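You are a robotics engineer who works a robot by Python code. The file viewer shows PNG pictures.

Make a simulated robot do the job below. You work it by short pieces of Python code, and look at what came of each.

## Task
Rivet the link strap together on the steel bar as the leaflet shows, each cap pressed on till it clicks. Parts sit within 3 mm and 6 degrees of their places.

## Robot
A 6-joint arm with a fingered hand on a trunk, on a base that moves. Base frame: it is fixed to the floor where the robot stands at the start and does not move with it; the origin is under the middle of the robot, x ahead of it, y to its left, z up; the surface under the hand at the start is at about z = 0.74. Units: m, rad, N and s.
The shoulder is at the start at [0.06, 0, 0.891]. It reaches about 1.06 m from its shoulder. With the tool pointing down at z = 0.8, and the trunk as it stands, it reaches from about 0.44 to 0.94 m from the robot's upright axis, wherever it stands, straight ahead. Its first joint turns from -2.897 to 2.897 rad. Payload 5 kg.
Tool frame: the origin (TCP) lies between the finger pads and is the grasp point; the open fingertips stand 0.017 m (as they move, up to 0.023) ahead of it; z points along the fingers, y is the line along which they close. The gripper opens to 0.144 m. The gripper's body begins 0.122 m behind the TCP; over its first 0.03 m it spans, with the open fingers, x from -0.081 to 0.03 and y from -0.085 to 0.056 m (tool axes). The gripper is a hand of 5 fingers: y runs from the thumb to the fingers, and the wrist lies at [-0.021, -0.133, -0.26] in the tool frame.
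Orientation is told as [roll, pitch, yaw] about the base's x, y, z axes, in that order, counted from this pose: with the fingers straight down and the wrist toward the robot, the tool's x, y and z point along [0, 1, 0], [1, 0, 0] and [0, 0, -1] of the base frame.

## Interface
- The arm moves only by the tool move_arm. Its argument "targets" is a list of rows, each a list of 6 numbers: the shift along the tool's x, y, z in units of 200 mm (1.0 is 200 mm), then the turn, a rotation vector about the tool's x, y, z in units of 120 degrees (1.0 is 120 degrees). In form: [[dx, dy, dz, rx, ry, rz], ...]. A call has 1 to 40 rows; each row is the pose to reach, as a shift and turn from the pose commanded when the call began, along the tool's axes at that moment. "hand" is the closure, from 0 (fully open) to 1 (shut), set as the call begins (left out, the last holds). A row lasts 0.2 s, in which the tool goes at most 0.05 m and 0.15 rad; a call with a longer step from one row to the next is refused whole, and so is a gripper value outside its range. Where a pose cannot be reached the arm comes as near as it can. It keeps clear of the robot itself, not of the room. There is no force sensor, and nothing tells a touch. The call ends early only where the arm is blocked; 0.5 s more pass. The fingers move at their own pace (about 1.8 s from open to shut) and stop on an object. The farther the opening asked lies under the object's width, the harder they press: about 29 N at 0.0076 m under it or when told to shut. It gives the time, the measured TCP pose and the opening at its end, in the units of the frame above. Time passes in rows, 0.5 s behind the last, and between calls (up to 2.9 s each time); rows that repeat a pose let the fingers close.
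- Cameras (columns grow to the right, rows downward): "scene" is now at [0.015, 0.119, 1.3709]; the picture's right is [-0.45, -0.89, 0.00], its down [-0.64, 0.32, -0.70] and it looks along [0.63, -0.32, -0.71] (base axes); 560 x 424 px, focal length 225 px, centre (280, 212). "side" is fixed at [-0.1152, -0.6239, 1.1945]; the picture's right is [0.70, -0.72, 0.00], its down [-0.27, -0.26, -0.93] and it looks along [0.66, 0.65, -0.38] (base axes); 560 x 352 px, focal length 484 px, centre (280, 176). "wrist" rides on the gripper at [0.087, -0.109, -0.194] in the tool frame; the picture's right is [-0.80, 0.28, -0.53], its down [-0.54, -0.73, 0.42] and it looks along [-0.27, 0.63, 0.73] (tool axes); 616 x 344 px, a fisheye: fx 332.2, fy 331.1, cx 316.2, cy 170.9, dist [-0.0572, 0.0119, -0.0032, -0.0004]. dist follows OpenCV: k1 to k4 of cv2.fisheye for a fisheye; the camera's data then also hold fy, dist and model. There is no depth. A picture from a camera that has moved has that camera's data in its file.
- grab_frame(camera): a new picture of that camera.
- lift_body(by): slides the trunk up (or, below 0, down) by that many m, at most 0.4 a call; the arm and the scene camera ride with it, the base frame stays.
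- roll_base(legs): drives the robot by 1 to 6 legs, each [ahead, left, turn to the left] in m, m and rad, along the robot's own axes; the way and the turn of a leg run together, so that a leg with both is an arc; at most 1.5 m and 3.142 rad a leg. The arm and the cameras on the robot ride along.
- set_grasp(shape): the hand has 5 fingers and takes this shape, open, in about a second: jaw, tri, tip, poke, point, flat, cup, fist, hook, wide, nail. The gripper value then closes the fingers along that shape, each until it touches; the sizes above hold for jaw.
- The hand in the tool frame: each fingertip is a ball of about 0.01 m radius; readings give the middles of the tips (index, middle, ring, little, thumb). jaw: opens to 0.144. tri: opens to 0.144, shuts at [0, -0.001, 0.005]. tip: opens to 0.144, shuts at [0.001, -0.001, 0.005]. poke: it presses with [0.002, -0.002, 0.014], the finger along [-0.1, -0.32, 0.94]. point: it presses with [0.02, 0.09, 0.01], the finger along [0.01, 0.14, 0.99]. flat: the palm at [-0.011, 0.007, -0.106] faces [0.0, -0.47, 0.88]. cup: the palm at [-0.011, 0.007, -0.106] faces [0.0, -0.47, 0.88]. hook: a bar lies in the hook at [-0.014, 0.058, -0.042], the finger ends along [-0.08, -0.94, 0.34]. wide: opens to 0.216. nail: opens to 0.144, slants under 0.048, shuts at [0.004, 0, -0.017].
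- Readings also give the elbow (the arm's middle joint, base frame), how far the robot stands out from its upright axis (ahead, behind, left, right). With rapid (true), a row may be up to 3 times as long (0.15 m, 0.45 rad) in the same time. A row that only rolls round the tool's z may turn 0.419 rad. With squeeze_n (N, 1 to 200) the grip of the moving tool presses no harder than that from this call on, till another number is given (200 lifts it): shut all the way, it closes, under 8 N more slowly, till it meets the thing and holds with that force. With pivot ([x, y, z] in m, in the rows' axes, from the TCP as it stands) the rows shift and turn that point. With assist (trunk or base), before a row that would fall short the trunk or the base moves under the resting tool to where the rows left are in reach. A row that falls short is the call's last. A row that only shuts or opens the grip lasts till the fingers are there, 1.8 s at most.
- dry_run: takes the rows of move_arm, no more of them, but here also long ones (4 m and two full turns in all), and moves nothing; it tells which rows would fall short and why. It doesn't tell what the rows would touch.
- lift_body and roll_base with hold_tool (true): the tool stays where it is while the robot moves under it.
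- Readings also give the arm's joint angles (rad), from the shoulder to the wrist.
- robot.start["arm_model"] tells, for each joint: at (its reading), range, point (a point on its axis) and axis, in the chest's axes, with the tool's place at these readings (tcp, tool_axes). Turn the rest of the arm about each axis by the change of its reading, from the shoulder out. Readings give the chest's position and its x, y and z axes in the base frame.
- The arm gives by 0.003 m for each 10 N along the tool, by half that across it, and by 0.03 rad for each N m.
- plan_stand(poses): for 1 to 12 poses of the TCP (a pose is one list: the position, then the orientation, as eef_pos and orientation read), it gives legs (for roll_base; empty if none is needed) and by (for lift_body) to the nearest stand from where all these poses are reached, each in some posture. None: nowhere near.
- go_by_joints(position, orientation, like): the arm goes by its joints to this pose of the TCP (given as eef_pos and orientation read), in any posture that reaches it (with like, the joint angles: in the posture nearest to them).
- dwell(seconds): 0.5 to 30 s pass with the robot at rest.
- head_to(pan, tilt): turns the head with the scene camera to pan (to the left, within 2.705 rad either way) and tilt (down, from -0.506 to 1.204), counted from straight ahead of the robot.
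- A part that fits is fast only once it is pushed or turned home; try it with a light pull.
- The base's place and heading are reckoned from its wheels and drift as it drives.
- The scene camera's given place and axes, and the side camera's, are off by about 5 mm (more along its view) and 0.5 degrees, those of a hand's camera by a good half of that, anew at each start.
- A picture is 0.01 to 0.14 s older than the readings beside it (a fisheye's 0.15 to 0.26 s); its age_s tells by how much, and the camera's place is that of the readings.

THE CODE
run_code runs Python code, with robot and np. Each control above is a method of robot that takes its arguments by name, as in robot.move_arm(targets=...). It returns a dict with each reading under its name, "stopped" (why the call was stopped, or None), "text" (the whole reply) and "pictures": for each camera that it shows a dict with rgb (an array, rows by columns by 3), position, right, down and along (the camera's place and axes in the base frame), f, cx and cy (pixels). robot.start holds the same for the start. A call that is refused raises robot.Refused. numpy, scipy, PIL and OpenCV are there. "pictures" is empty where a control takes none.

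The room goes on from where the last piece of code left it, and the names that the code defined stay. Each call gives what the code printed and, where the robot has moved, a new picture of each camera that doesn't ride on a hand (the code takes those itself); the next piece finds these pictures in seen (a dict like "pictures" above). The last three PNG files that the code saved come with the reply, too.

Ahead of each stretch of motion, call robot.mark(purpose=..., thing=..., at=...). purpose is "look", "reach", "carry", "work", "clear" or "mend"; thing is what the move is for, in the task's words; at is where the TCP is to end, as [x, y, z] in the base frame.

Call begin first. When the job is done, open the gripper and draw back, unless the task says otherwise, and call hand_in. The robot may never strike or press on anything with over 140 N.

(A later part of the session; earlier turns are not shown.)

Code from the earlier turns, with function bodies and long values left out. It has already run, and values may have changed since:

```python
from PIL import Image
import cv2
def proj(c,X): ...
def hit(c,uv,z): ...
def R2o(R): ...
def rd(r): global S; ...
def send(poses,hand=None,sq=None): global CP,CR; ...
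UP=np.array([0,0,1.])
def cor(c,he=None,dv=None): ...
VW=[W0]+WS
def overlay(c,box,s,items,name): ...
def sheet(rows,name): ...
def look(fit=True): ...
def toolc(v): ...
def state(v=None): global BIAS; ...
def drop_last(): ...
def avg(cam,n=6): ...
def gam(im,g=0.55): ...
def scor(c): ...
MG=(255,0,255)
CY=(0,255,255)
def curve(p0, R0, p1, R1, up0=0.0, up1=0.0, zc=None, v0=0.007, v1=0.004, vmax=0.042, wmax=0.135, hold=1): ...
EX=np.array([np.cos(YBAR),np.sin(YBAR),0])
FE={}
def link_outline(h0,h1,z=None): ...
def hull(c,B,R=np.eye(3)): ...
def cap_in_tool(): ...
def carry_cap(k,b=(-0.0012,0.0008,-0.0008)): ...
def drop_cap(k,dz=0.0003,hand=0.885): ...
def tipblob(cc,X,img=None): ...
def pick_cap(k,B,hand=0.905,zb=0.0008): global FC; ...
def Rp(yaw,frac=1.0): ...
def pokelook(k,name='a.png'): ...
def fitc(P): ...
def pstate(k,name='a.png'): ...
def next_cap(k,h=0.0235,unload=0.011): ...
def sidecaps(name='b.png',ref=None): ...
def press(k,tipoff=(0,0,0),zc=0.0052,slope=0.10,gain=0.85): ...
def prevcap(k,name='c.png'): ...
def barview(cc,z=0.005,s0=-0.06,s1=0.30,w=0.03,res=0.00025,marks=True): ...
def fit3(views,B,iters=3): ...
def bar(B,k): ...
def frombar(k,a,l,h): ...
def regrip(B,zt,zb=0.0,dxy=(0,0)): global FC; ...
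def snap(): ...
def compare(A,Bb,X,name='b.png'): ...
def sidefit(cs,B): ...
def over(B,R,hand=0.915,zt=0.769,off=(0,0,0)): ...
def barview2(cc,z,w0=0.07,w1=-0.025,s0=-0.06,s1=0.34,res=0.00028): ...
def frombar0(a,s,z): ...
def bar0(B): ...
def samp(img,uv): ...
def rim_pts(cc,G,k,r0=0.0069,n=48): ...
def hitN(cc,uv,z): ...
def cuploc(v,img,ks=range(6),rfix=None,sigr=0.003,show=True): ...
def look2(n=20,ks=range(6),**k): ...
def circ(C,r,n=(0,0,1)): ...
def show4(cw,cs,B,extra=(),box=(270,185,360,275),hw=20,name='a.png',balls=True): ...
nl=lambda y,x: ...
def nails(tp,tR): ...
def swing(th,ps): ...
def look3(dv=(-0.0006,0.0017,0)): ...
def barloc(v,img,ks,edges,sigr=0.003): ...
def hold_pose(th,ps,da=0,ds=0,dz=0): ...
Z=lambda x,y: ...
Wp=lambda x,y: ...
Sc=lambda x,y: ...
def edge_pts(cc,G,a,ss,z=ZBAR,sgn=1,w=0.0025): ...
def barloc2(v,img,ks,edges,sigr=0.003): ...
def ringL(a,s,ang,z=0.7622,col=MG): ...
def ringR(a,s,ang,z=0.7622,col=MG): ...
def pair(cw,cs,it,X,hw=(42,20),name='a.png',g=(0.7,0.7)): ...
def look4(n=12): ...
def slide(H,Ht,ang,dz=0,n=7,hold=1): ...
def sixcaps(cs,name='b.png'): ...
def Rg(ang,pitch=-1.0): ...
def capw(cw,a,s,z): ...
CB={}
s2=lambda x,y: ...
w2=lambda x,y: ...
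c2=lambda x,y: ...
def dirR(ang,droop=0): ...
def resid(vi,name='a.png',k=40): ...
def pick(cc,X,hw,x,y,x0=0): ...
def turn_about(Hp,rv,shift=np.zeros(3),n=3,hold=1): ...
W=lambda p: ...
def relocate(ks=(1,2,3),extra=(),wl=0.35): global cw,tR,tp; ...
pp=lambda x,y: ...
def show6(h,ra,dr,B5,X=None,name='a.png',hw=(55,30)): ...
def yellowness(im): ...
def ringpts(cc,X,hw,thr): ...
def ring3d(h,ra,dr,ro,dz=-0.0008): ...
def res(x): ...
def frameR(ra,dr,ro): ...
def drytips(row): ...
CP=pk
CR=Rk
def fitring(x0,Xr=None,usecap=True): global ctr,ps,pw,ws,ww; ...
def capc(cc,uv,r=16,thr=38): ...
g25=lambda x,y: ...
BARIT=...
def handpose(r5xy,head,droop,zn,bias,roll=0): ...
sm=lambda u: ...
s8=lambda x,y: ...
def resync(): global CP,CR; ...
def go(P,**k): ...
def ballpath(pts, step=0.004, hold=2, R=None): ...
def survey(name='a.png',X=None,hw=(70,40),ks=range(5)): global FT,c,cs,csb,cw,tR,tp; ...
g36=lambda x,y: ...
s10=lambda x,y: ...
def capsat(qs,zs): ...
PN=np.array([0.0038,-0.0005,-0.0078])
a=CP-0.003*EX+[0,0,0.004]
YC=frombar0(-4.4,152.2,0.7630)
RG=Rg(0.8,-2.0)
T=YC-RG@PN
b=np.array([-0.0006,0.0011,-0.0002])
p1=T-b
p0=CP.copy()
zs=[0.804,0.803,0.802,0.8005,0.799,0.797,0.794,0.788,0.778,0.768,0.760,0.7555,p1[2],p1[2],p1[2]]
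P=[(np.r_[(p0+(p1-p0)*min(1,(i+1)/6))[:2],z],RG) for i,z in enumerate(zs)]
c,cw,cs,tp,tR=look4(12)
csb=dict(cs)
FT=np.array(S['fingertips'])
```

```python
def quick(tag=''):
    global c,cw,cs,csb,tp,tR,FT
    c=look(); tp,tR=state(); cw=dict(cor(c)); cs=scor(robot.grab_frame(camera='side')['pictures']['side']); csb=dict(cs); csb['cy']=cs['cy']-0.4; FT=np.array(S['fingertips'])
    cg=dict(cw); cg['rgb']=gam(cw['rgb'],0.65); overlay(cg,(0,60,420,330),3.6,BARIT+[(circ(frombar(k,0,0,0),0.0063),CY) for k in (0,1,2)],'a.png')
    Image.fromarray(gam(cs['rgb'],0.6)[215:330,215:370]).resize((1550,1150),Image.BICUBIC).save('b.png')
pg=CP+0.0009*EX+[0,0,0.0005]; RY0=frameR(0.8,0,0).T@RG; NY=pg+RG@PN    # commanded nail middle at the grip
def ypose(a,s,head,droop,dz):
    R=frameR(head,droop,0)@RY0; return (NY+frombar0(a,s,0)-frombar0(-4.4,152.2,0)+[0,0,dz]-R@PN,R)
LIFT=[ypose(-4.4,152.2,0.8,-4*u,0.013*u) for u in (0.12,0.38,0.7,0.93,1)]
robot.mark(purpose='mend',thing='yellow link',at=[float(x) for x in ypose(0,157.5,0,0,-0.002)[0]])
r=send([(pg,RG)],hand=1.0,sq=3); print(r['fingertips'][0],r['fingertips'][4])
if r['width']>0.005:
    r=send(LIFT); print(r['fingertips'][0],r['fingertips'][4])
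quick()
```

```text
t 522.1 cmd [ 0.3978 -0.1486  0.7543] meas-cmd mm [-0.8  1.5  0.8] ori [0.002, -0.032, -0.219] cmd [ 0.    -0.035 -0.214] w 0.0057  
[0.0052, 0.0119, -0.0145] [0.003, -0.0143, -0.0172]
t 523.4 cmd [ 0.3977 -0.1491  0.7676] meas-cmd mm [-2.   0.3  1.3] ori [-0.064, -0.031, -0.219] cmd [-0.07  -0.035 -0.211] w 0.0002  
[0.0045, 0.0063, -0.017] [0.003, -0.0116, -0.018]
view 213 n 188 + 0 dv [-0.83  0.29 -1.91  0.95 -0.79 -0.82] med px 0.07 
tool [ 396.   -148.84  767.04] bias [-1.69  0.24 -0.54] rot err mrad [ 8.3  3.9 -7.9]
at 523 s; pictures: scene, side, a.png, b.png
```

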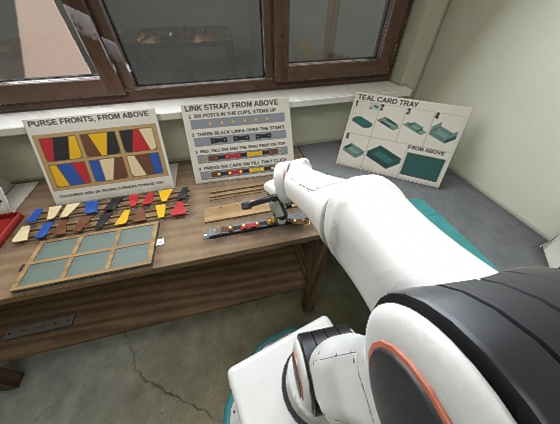

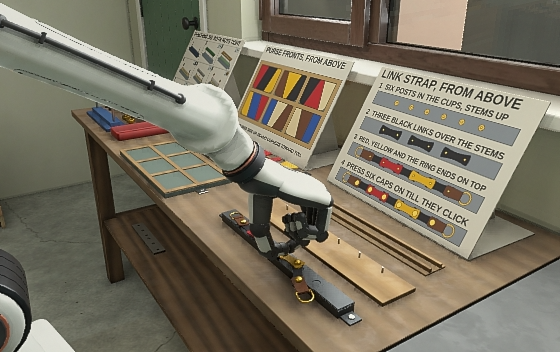

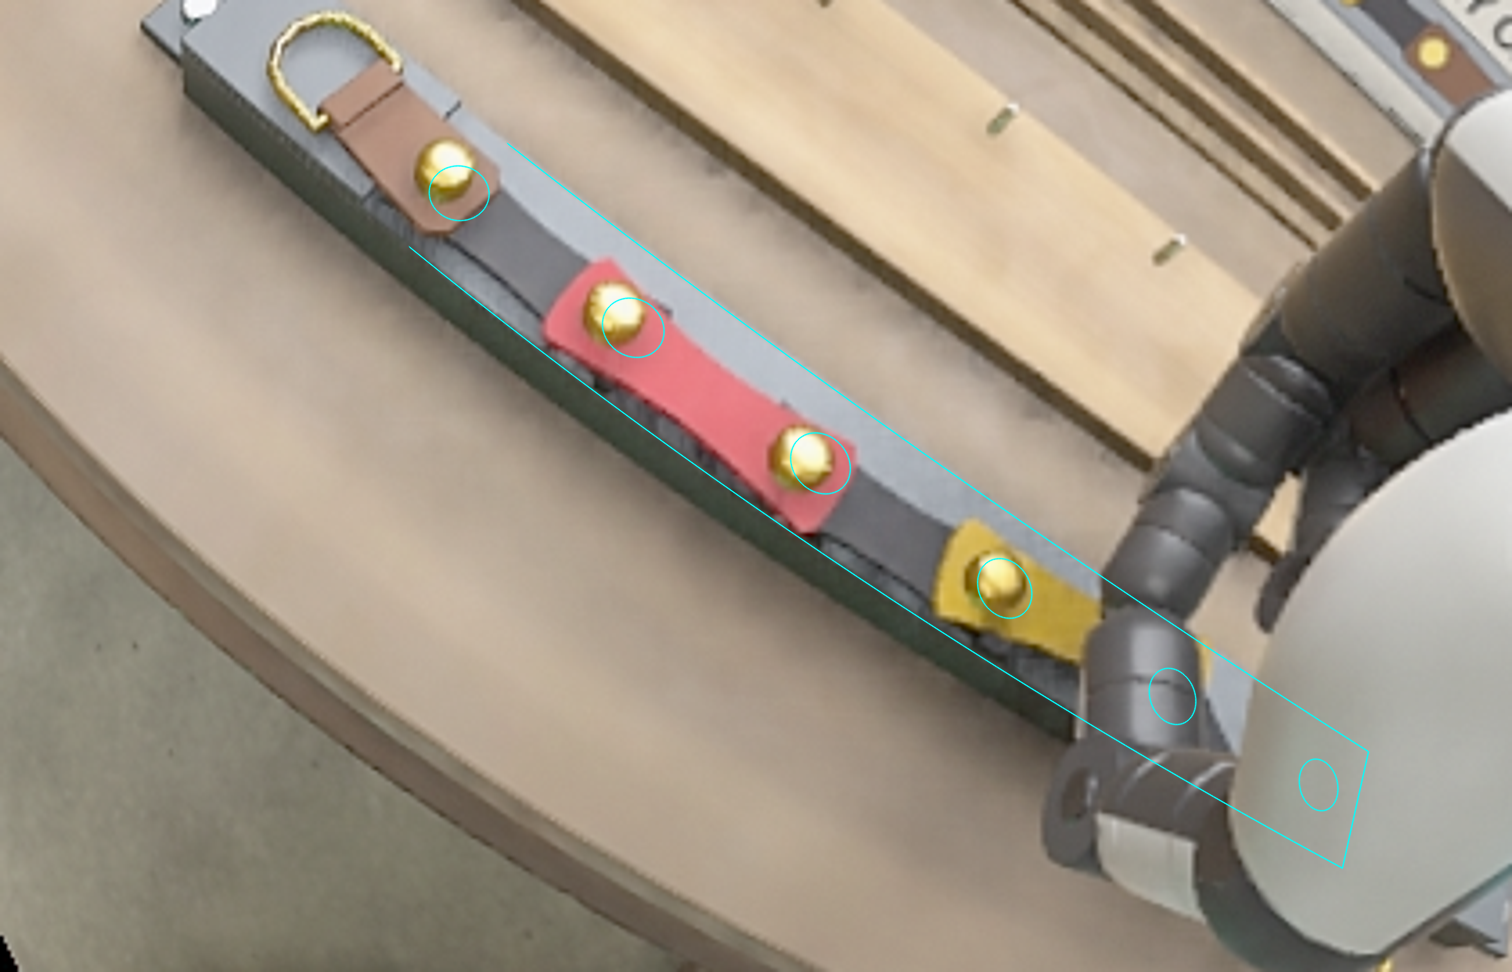

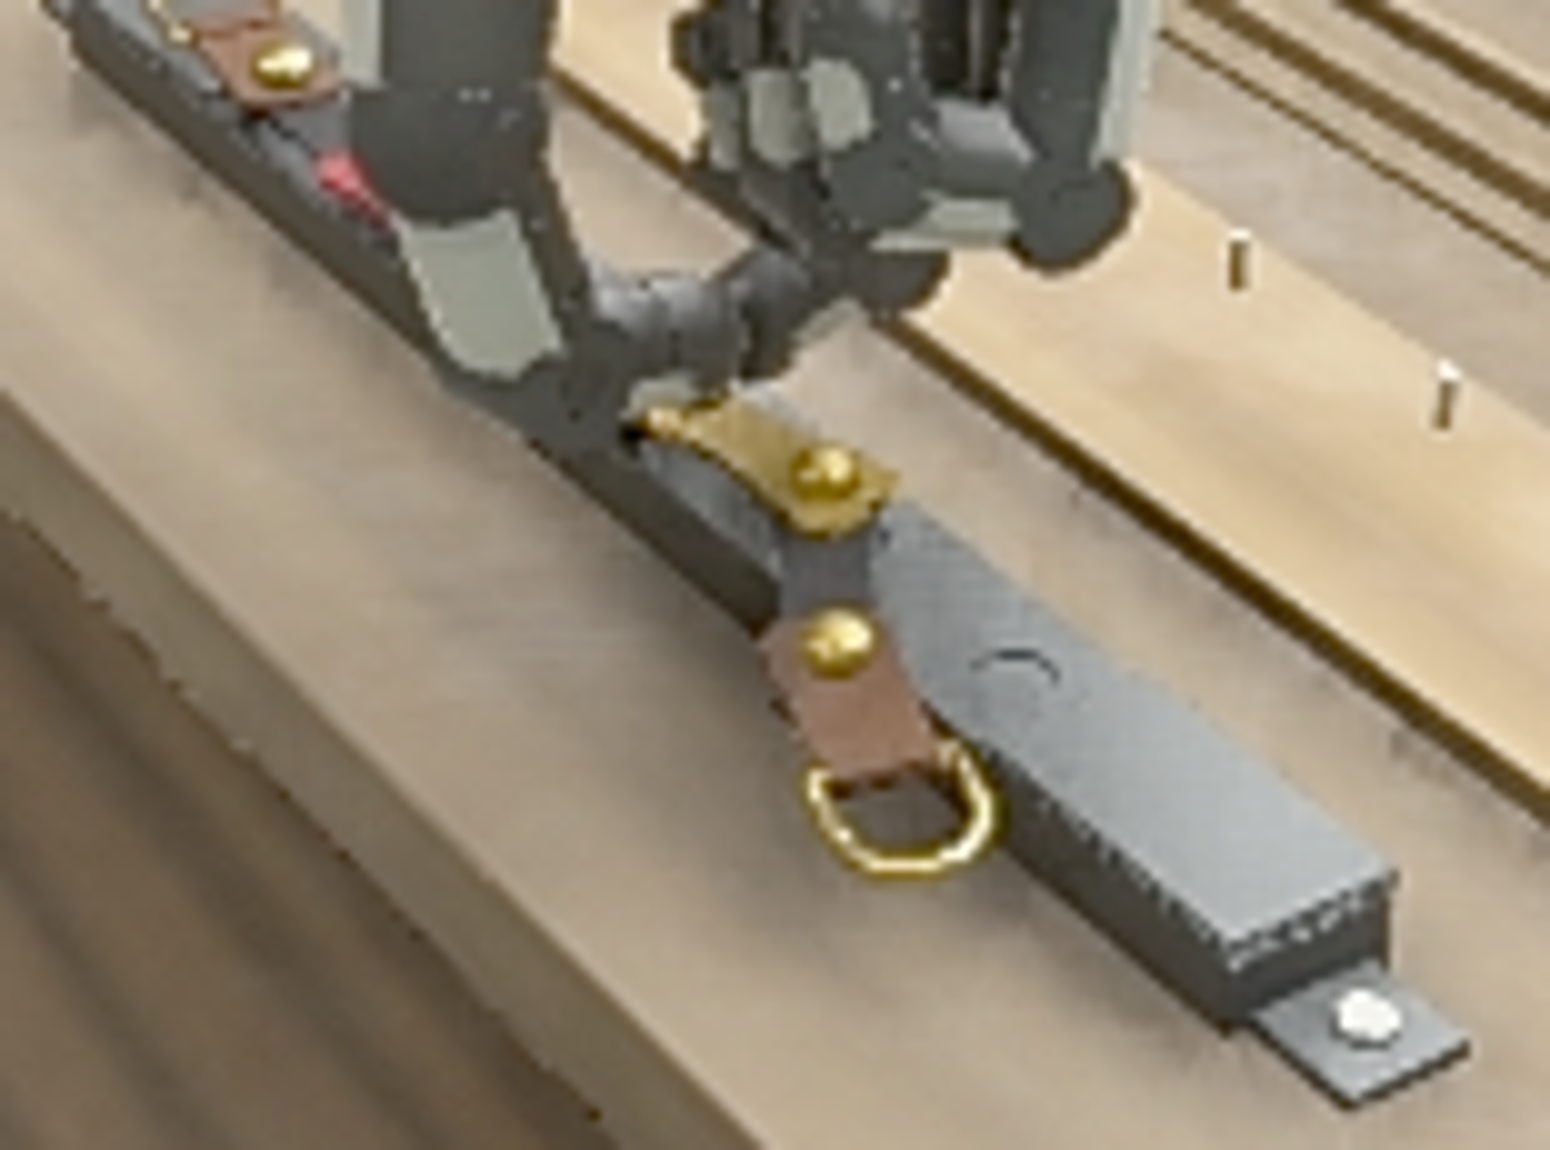

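```python
c,cw,cs,tp,tR=look4(12); drop_last() if False else None
cs=scor(avg('side',30)); csb=dict(cs); csb['cy']=cs['cy']-0.4
capsat([(445,170),(613,314),(801,458),(996,579)],[0.7627]*4)
CB[4]=sidefit(csb,hit(csb,s10(825,468),0.7647)-[0,0,0.002]); print('r5',bar0(CB[4]),np.linalg.norm(CB[4]-CB[3]))
for z in (0.760,0.7615): print('r6',bar0(sidefit(csb,hit(csb,s10(838,643),z+0.002)-[0,0,0.002])))
ims=[]
for i in (48,49,50,53,54,55):
    im=gam(VW[i]['rgb'],0.6)[185:275,265:355]; ims.append(np.array(Image.fromarray(im).resize((540,540),Image.BICUBIC))); print(i,VW[i]['S']['t'],VW[i]['S']['width'],np.round(toolc(VW[i])[0],4))
sheet([ims[:3],ims[3:]],'a.png')
```

```text
view 214 n 186 + 0 dv [-0.85  0.27 -1.89  0.96 -0.73 -0.75] med px 0.08 
tool [ 395.98 -148.85  767.06] bias [-1.71  0.23 -0.53] rot err mrad [ 8.3  4.  -7.9]
1 [ -3.79  -2.73 762.7 ] 40 0.24
2 [ -5.29  41.3  762.7 ] 39 0.15
3 [ -7.18  84.97 762.7 ] 40 0.36
4 [ -5.39 129.49 762.7 ] 34 0.43
r5 [  3.3  171.05 762.7 ] 0.04245987851766419
r6 [-23.71 211.04 760.  ]
r6 [-25.02 212.82 761.5 ]
48 124.8 0.0086 [ 0.58   -0.2476  0.745 ]
49 128.5 0.008 [ 0.4199 -0.0664  0.7613]
50 129.4 0.008 [ 0.4198 -0.0642  0.7585]
53 138.1 0.0079 [ 0.6023 -0.1874  0.7448]
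54 142.0 0.0066 [ 0.3998 -0.151   0.7587]
55 143.6 0.0066 [ 0.4003 -0.1527  0.7536]
at 523 s; pictures: a.png
```

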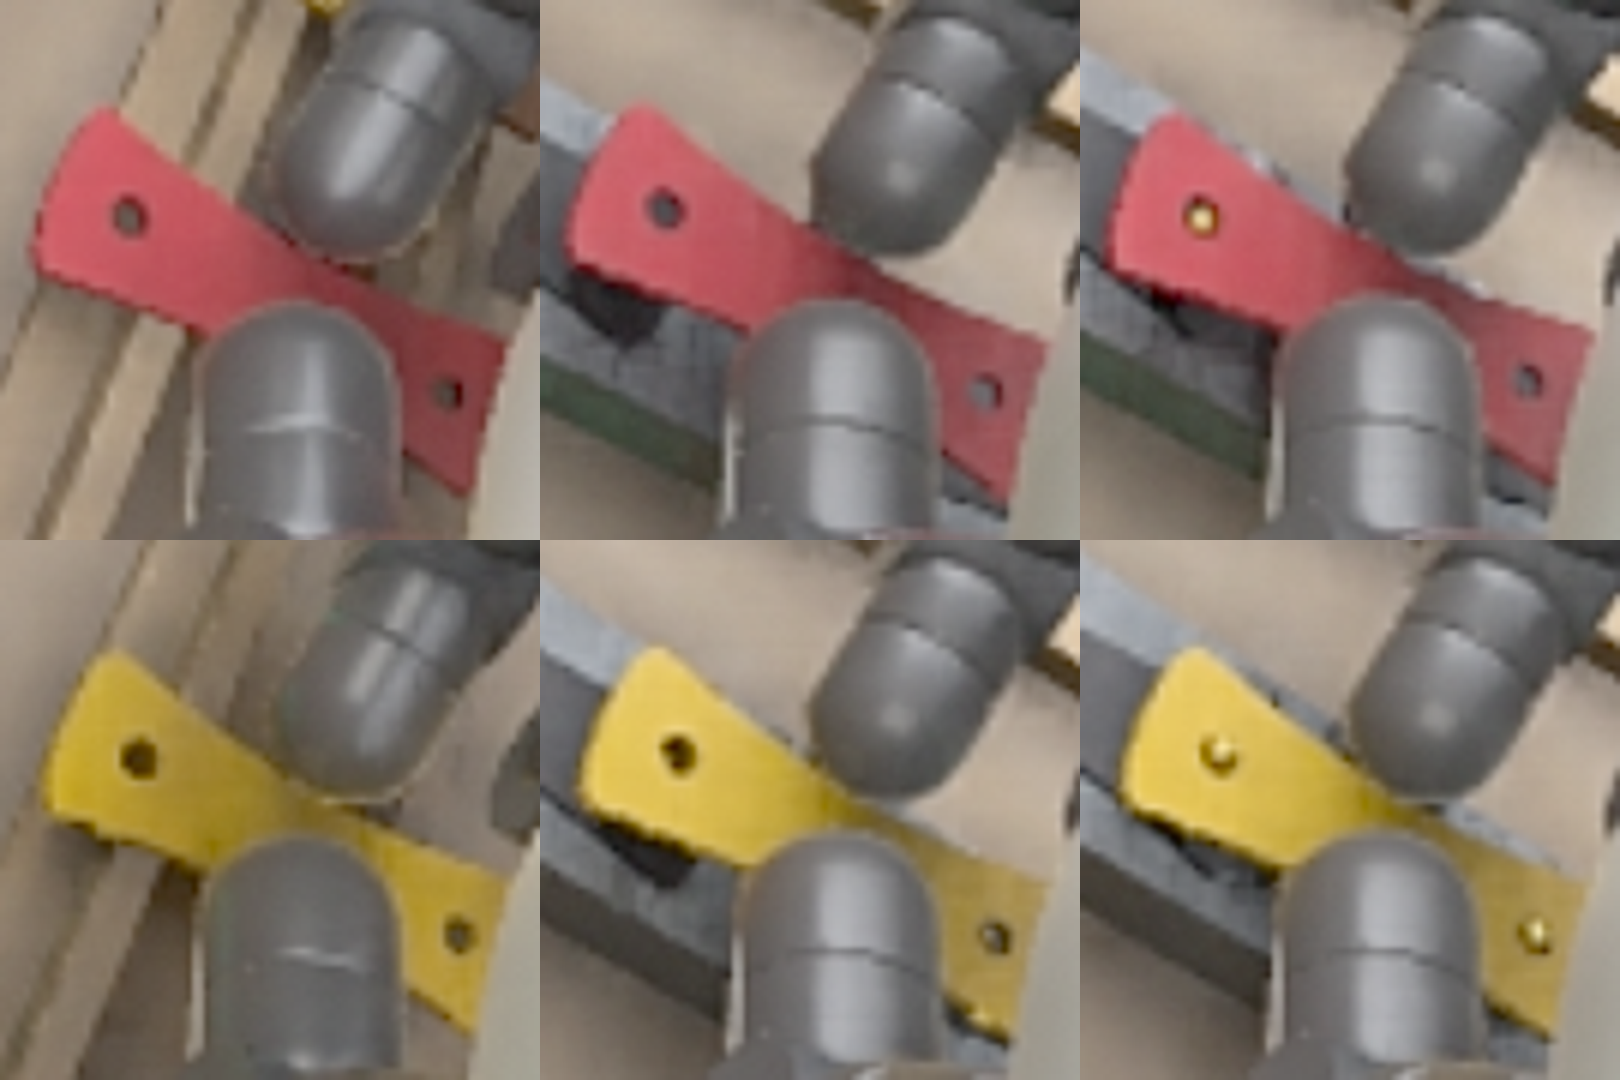

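```python
sel=[i for i,v in enumerate(VW) if 290<v['S']['t']<372]
print([(i,VW[i]['S']['t'],VW[i]['S']['width'],round(float(toolc(VW[i])[0][2]),4)) for i in sel])
def tile(i,s=4.4):
    im=np.ascontiguousarray(np.array(Image.fromarray(gam(VW[i]['rgb'],0.6)[175:285,255:365]).resize((int(110*s),)*2,Image.BICUBIC))); cv2.putText(im,'%d t%.1f w%.1f z%.1f'%(i,VW[i]['S']['t'],VW[i]['S']['width']*1000,toolc(VW[i])[0][2]*1000),(5,20),0,0.6,(255,255,255),2); return im
ids=[i for i in sel if VW[i]['S']['t'] in (292.6,298.9,301.6,306.4,310.7,326.1,327.7,334.4,336.7,339.1,343.9,346.5)][:12]
ids+= [ids[-1]]*(12-len(ids))
sheet([[tile(i) for i in ids[j:j+4]] for j in (0,4,8)],'a.png')
```

```text
[(124, 290.3, 0.0133, 0.7682), (125, 292.6, 0.0041, 0.7566), (126, 297.5, 0.0027, 0.7585), (127, 298.9, 0.002, 0.7594), (128, 300.5, 0.002, 0.7588), (129, 301.6, 0.0022, 0.7569), (130, 304.0, 0.0151, 0.7686), (131, 306.4, 0.0039, 0.7562), (132, 309.6, 0.0024, 0.7579), (133, 310.7, 0.0011, 0.7556), (134, 312.8, 0.0135, 0.7698), (135, 317.2, 0.0139, 0.7665), (136, 318.3, 0.0104, 0.7518), (137, 318.3, 0.0104, 0.7519), (138, 319.5, 0.0111, 0.7399), (139, 320.6, 0.006, 0.7396), (140, 322.2, 0.0089, 0.7391), (141, 323.5, 0.008, 0.7444), (142, 324.7, 0.0085, 0.7412), (143, 326.1, 0.0053, 0.7408), (144, 327.7, 0.0054, 0.7539), (145, 330.4, 0.0002, 0.782), (146, 331.7, 0.0093, 0.7452), (147, 333.1, 0.0098, 0.74), (148, 334.4, 0.0075, 0.7402), (149, 336.7, 0.0051, 0.7459), (150, 339.1, 0.0047, 0.7679), (151, 339.1, 0.0047, 0.768), (152, 343.9, 0.0016, 0.769), (153, 343.9, 0.0016, 0.7691), (154, 346.5, 0.0015, 0.7587), (155, 346.5, 0.0015, 0.7587), (156, 348.0, 0.0259, 0.7588), (157, 348.0, 0.0259, 0.7598), (158, 350.7, 0.0202, 0.7574), (159, 352.4, 0.0125, 0.7579), (160, 352.4, 0.0125, 0.7571), (161,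 354.8, 0.0052, 0.7675), (162, 354.8, 0.0052, 0.7681), (163, 358.1, 0.0027, 0.7598), (164, 358.1, 0.0027, 0.7556), (165, 364.5, 0.0037, 0.7537), (166, 367.3, 0.0225, 0.7519)]
at 523 s; pictures: a.png
```

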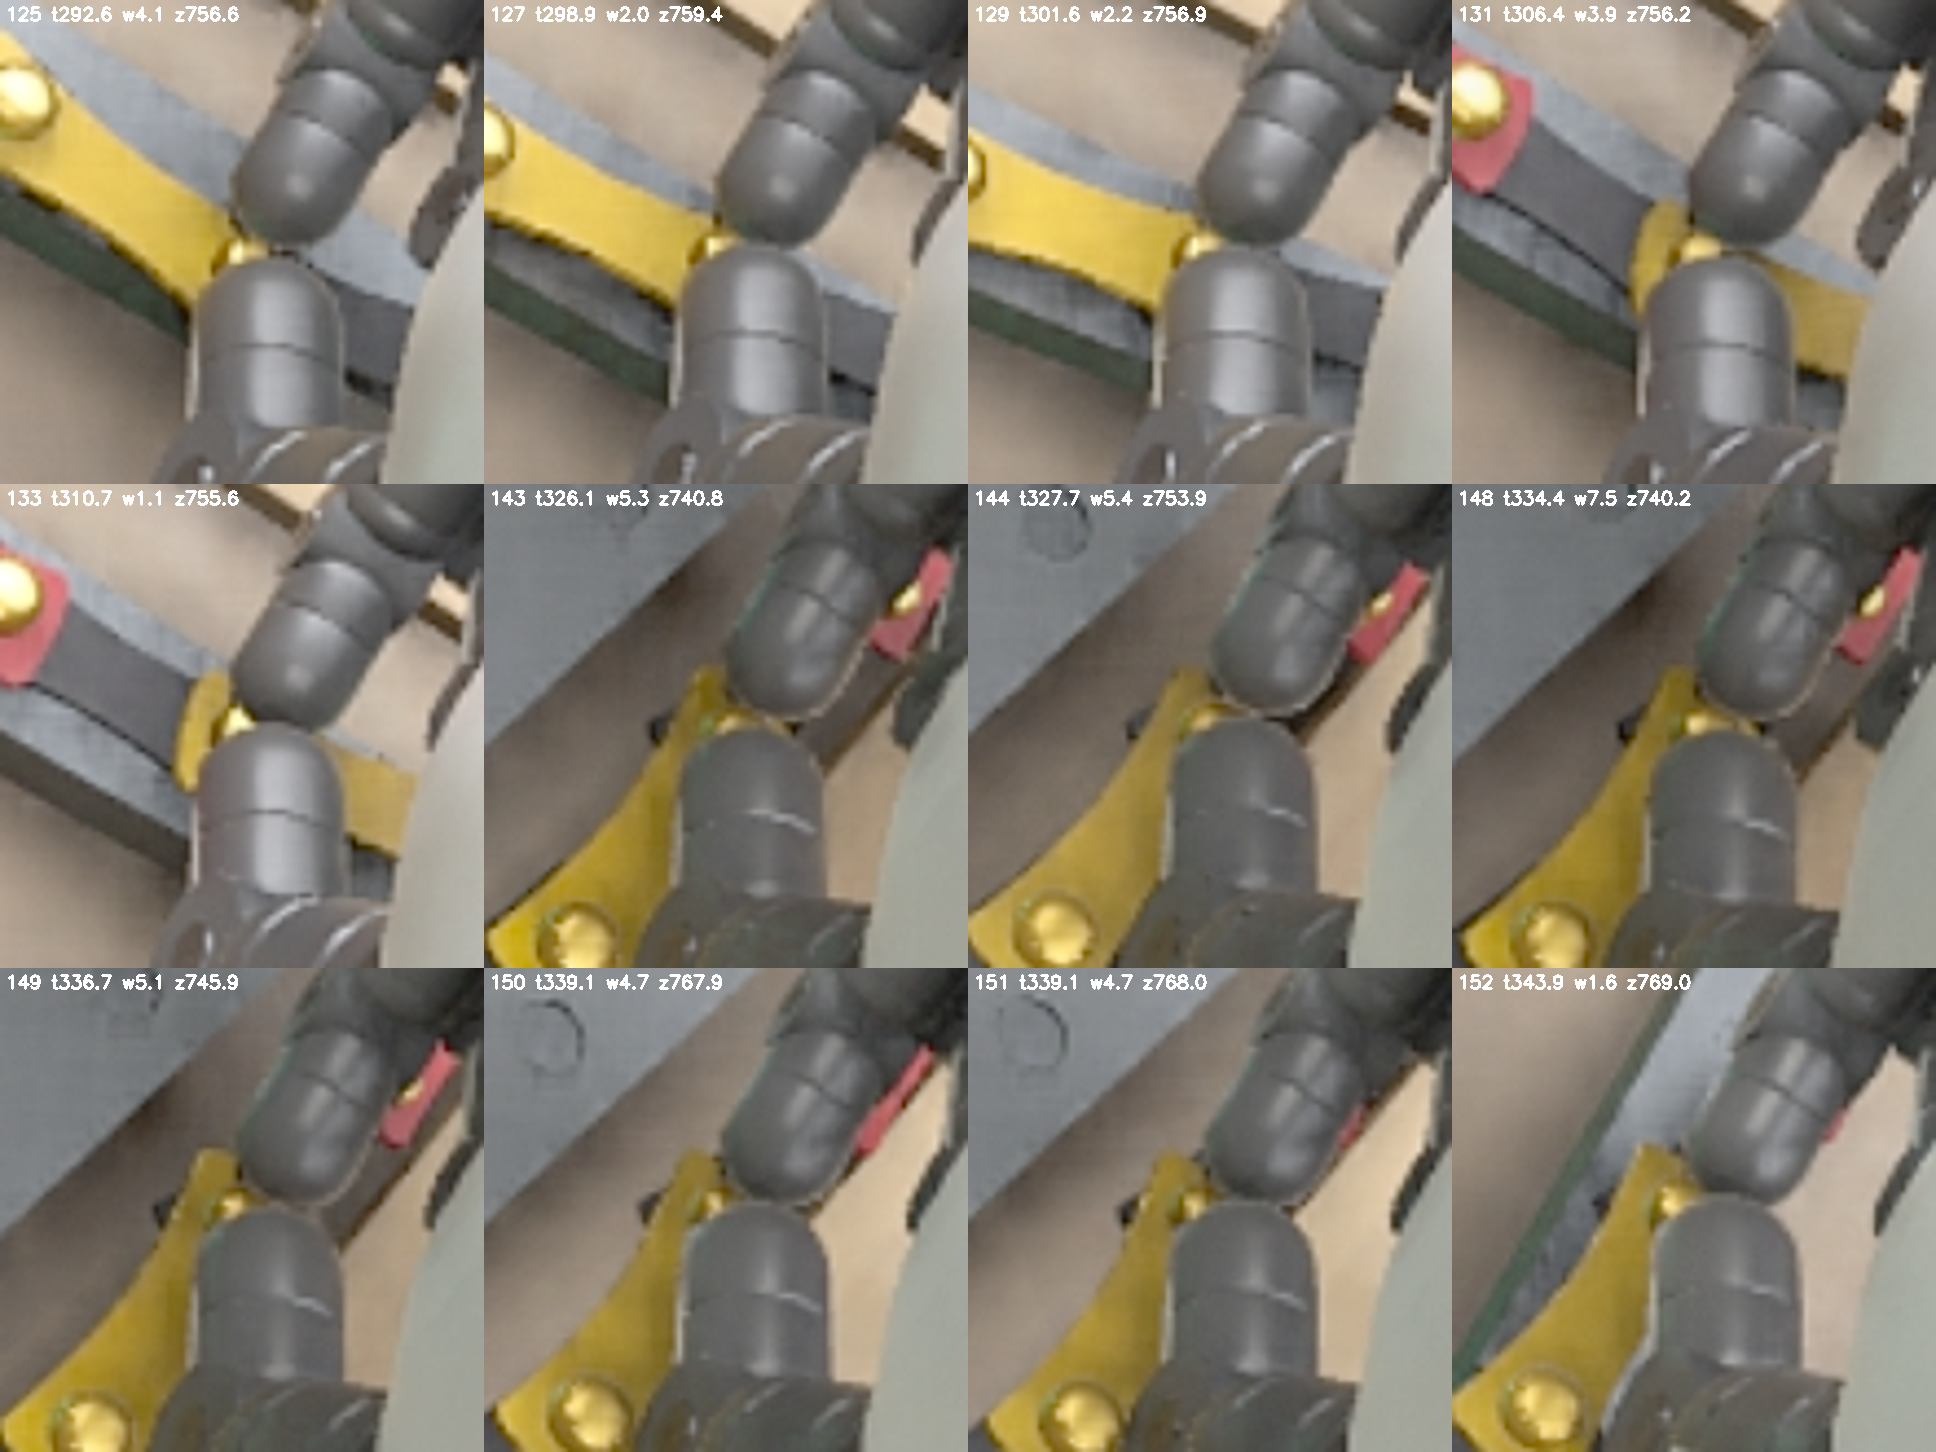

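```python
RG=Rg(0,0.0); PCAP=np.array([0.0038,-0.0005,-0.0063]); C5=frombar0(2.6,172.6,0.7627)
T=C5-RG@PCAP; T[2]=0.7625; b=np.array([-0.0012,0.0008,-0.0002]); p1=T-b
P=curve(CP,CR,p1,RG,up0=0,up1=0.003,zc=0.768,v0=0.006,v1=0.003,hold=2)
robot.mark(purpose='mend',thing='cap',at=[float(x) for x in np.r_[p1[:2],0.756]])
go(P,hand=0.895,sq=5)
c,cw,cs,tp,tR=look4(12); csb=dict(cs); csb['cy']=cs['cy']-0.4; FT=np.array(S['fingertips']); print(FT[0],FT[4],'nail mid',bar0(tp+tR@PCAP))
for k,g in ((3,(-5.4,129.5,0.7627)),(4,(2.6,172.6,0.7627))):
    B,n,e=capw(cw,*g); print(k+1,bar0(B),n,e); CB[k]=B
pair(cw,csb,[(link_outline(CB[3],CB[4]),(0,255,0)),(hull(cw,CB[4]),MG)]+nails(tp,tR),C5,hw=(36,20),g=(0.7,0.6))
```

```text
t 524.6 cmd [ 0.3994 -0.1695  0.7627] meas-cmd mm [0.3 2.5 1. ] ori [0.0, 0.005, -0.229] cmd [-0.     0.    -0.228] w 0.014  
view 215 n 162 + 0 dv [-0.27 -0.7  -0.07  0.13  1.28 -1.68] med px 0.09 
tool [ 399.   -167.4   763.07] bias [-0.42  2.05  0.37] rot err mrad [ 2.6  6.3 -1.2]
[ 0.0036  0.0181 -0.015 ] [ 0.0025 -0.0195 -0.017 ] nail mid [  3.13 171.21 769.38]
4 [ -4.98 129.44 762.7 ] 40 0.38
5 [  5.55 173.71 762.7 ] 21 0.36
at 525 s; pictures: scene, side, a.png
```

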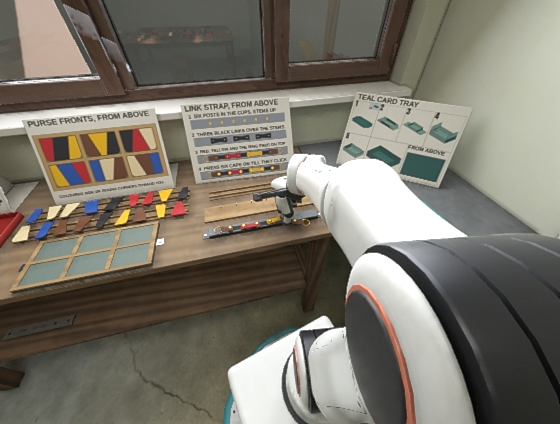

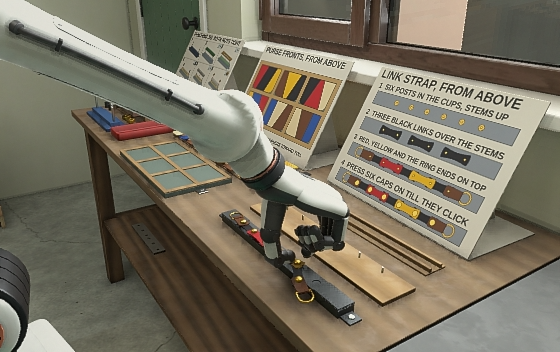

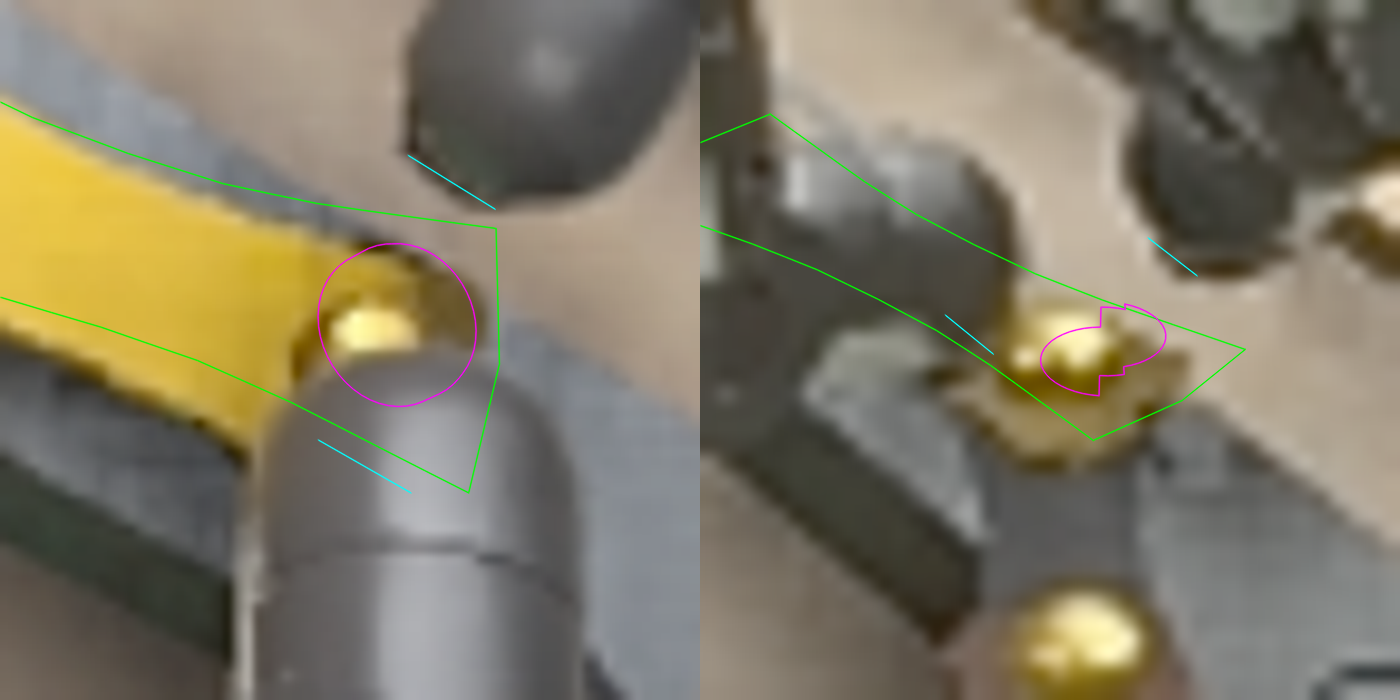

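```python
def link_outline(h0,h1,z=None):
    h0=np.asarray(h0);h1=np.asarray(h1); m=(h0+h1)/2; d=(h1-h0)/np.linalg.norm(h1-h0); n=np.cross(UP,d); n/=np.linalg.norm(n)
    s=np.linspace(-0.031,0.031,17); w=np.interp(np.abs(s),[0,0.008,0.016,0.031],[0.0077,0.0079,0.0088,0.0112])
    a=[m+d*x+n*y for x,y in zip(s,w)]; b=[m+d*x-n*y for x,y in zip(s[::-1],w)]
    return np.array(a+[m+d*0.0325]+b+[m-d*0.0325]+a[:1])
out=[]
for a5,s5 in ((0.5,173.3),(1.5,173.0)):
    B=frombar0(a5,s5,0.7627); r=[]
    for cc,hw in ((cw,30),(csb,13)):
        cg=dict(cc); cg['rgb']=gam(cc['rgb'],0.6); u=proj(cc,frombar0(0,168,0.763)).astype(int); r.append(overlay(cg,(u[0]-hw,u[1]-hw,u[0]+hw,u[1]+hw),600/(2*hw),[(link_outline(CB[3],B),(0,255,0)),(hull(cc,B),MG)],None))
    n=min(o.shape[0] for o in r); out.append([o[:n] for o in r])
sheet(out,'a.png')
```

```text
at 525 s; pictures: a.png
```

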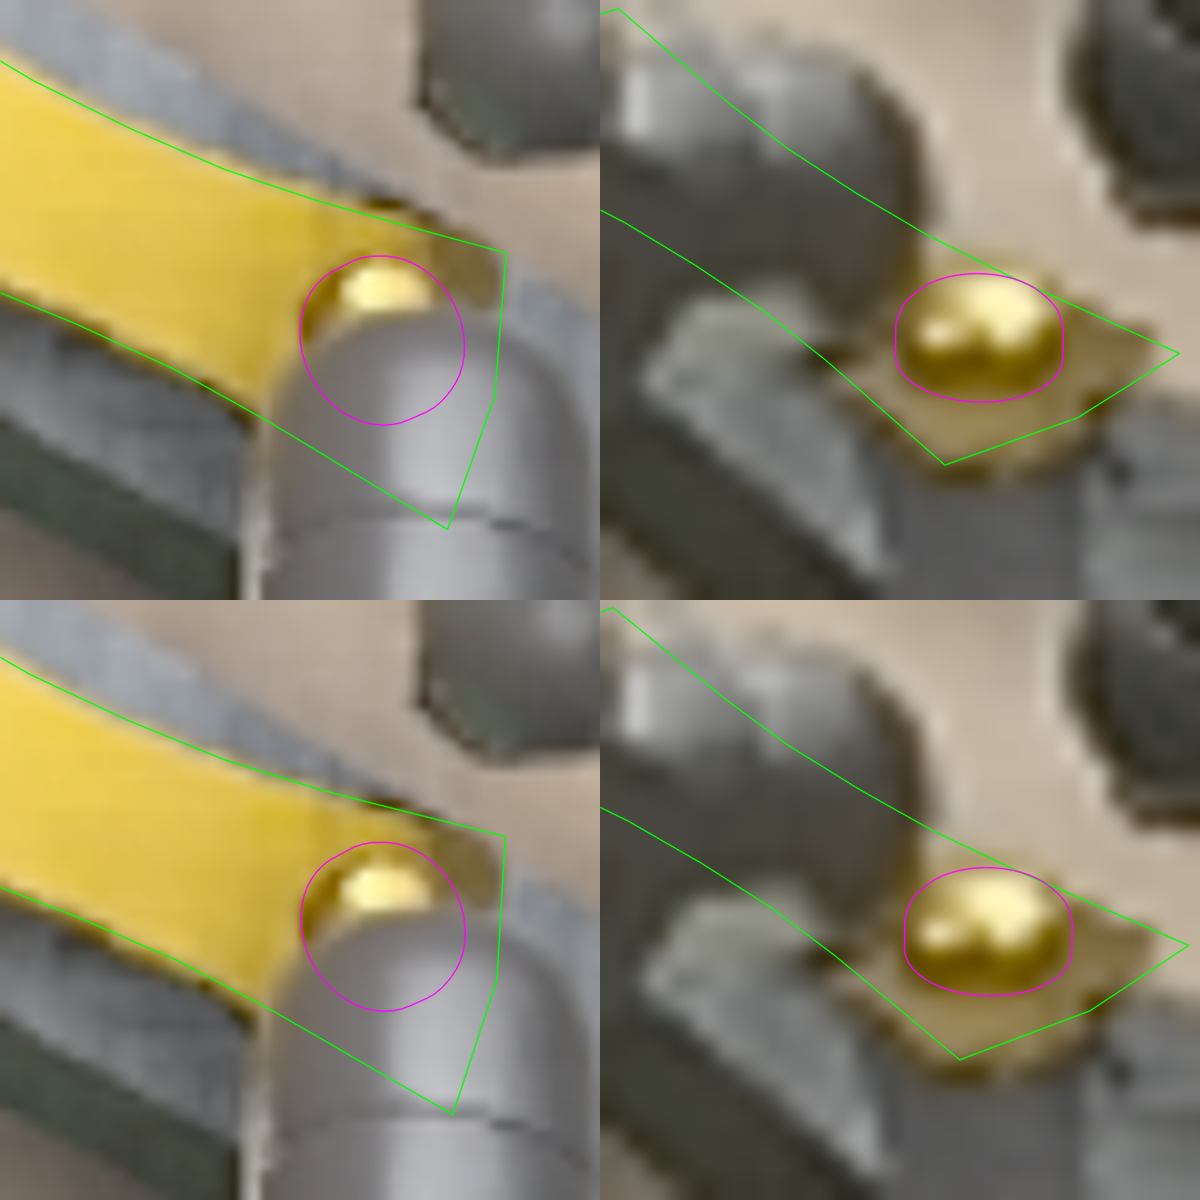

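```python
C5=frombar0(1.2,172.9,0.7627); N0=tp+tR@PCAP; d=(C5-N0)*[1,1,0]; p0=CP.copy(); dz=0.7562-tp[2]
P=[(p0+d*u+[0,0,dz*f],RG) for u,f in ((0.7,0.05),(1,0.25),(1,0.65),(1,0.92),(1,1),(1,1))]
go(P,hand=0.925,sq=5)
c,cw,cs,tp,tR=look4(12); csb=dict(cs); csb['cy']=cs['cy']-0.4; FT=np.array(S['fingertips']); print(FT[0],FT[4],'nail mid',bar0(tp+tR@PCAP))
pair(cw,csb,[(link_outline(CB[3],C5),(0,255,0)),(hull(cw,C5),MG)]+nails(tp,tR),C5,hw=(30,16),g=(0.6,0.6))
```

```text
t 525.9 cmd [ 0.3972 -0.1707  0.7558] meas-cmd mm [0.3 1.  0.9] ori [0.0, 0.005, -0.229] cmd [ 0.     0.    -0.228] w 0.0104  
view 216 n 160 + 0 dv [ 0.68 -0.07 -0.2  -1.4  -0.17  0.21] med px 0.13 
tool [ 396.61 -169.82  756.06] bias [-0.55  0.84  0.23] rot err mrad [ 2.2  6.8 -0.8]
[ 0.0055  0.0161 -0.0163] [ 0.0028 -0.0161 -0.0184] nail mid [  1.35 174.11 762.36]
at 526 s; pictures: scene, side, a.png
```

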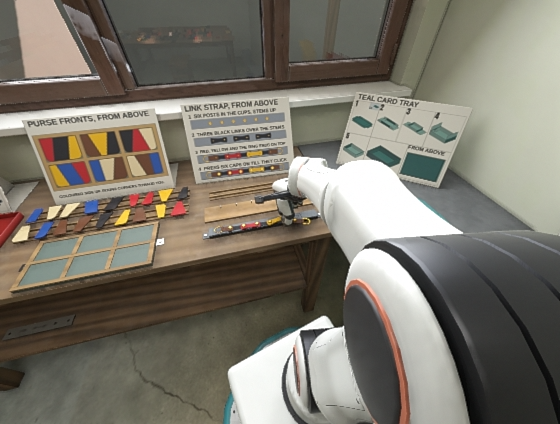

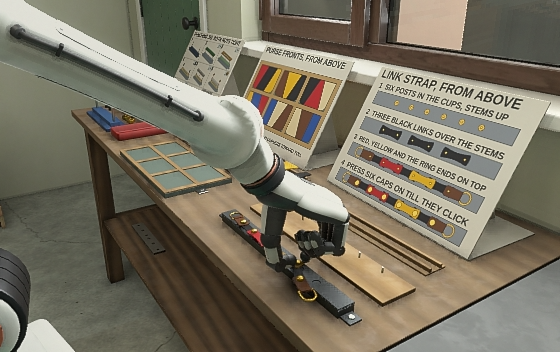

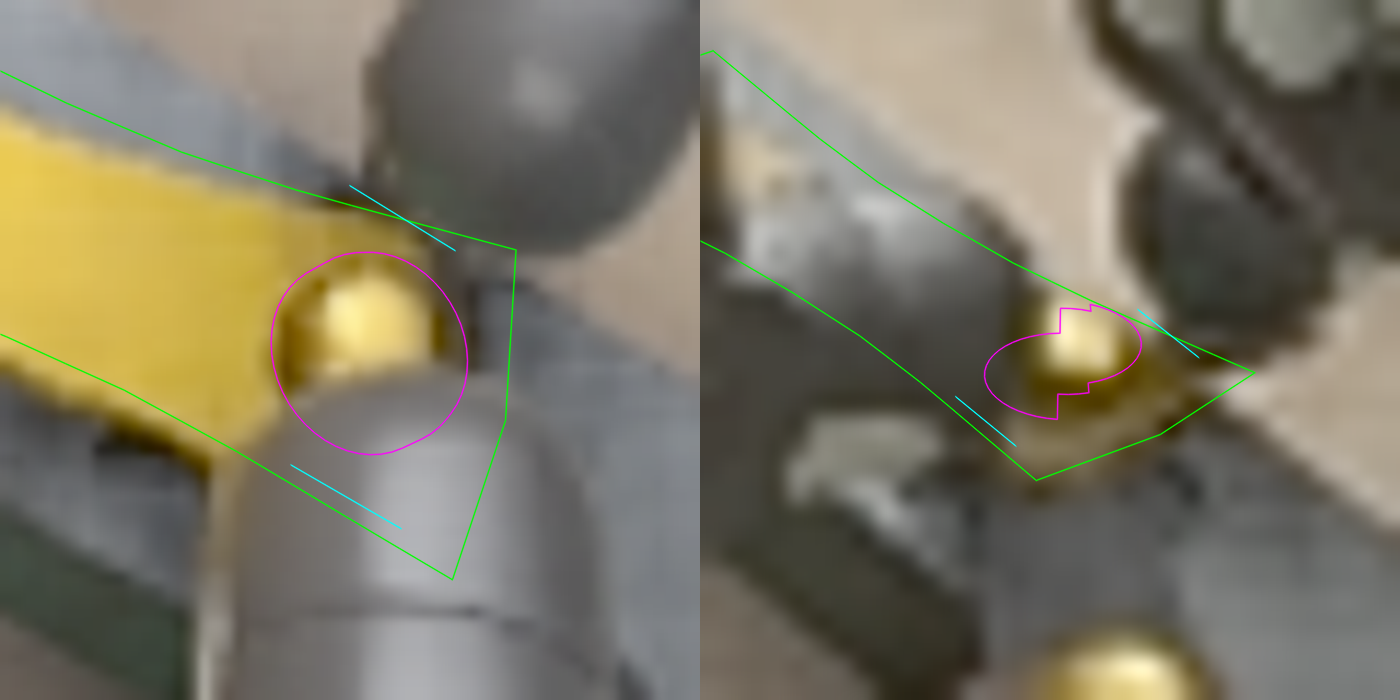

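```python
cw['rgb']=avg('wrist',20)['rgb']; cs=scor(avg('side',30)); csb=dict(cs); csb['cy']=cs['cy']-0.4
cg=dict(cw); cg['rgb']=gam(cw['rgb'],0.55); overlay(cg,(220,160,370,290),9,BARIT,'a.png')
Image.fromarray(gam(cs['rgb'],0.6)[235:320,255:360]).resize((1470,1190),Image.BICUBIC).save('b.png')
B,n,e=capw(cw,-5,129.5,0.7627); print(bar0(B),n,e)
```

```text
[ -5.38 129.85 762.7 ] 27 0.67
at 526 s; pictures: a.png, b.png
```

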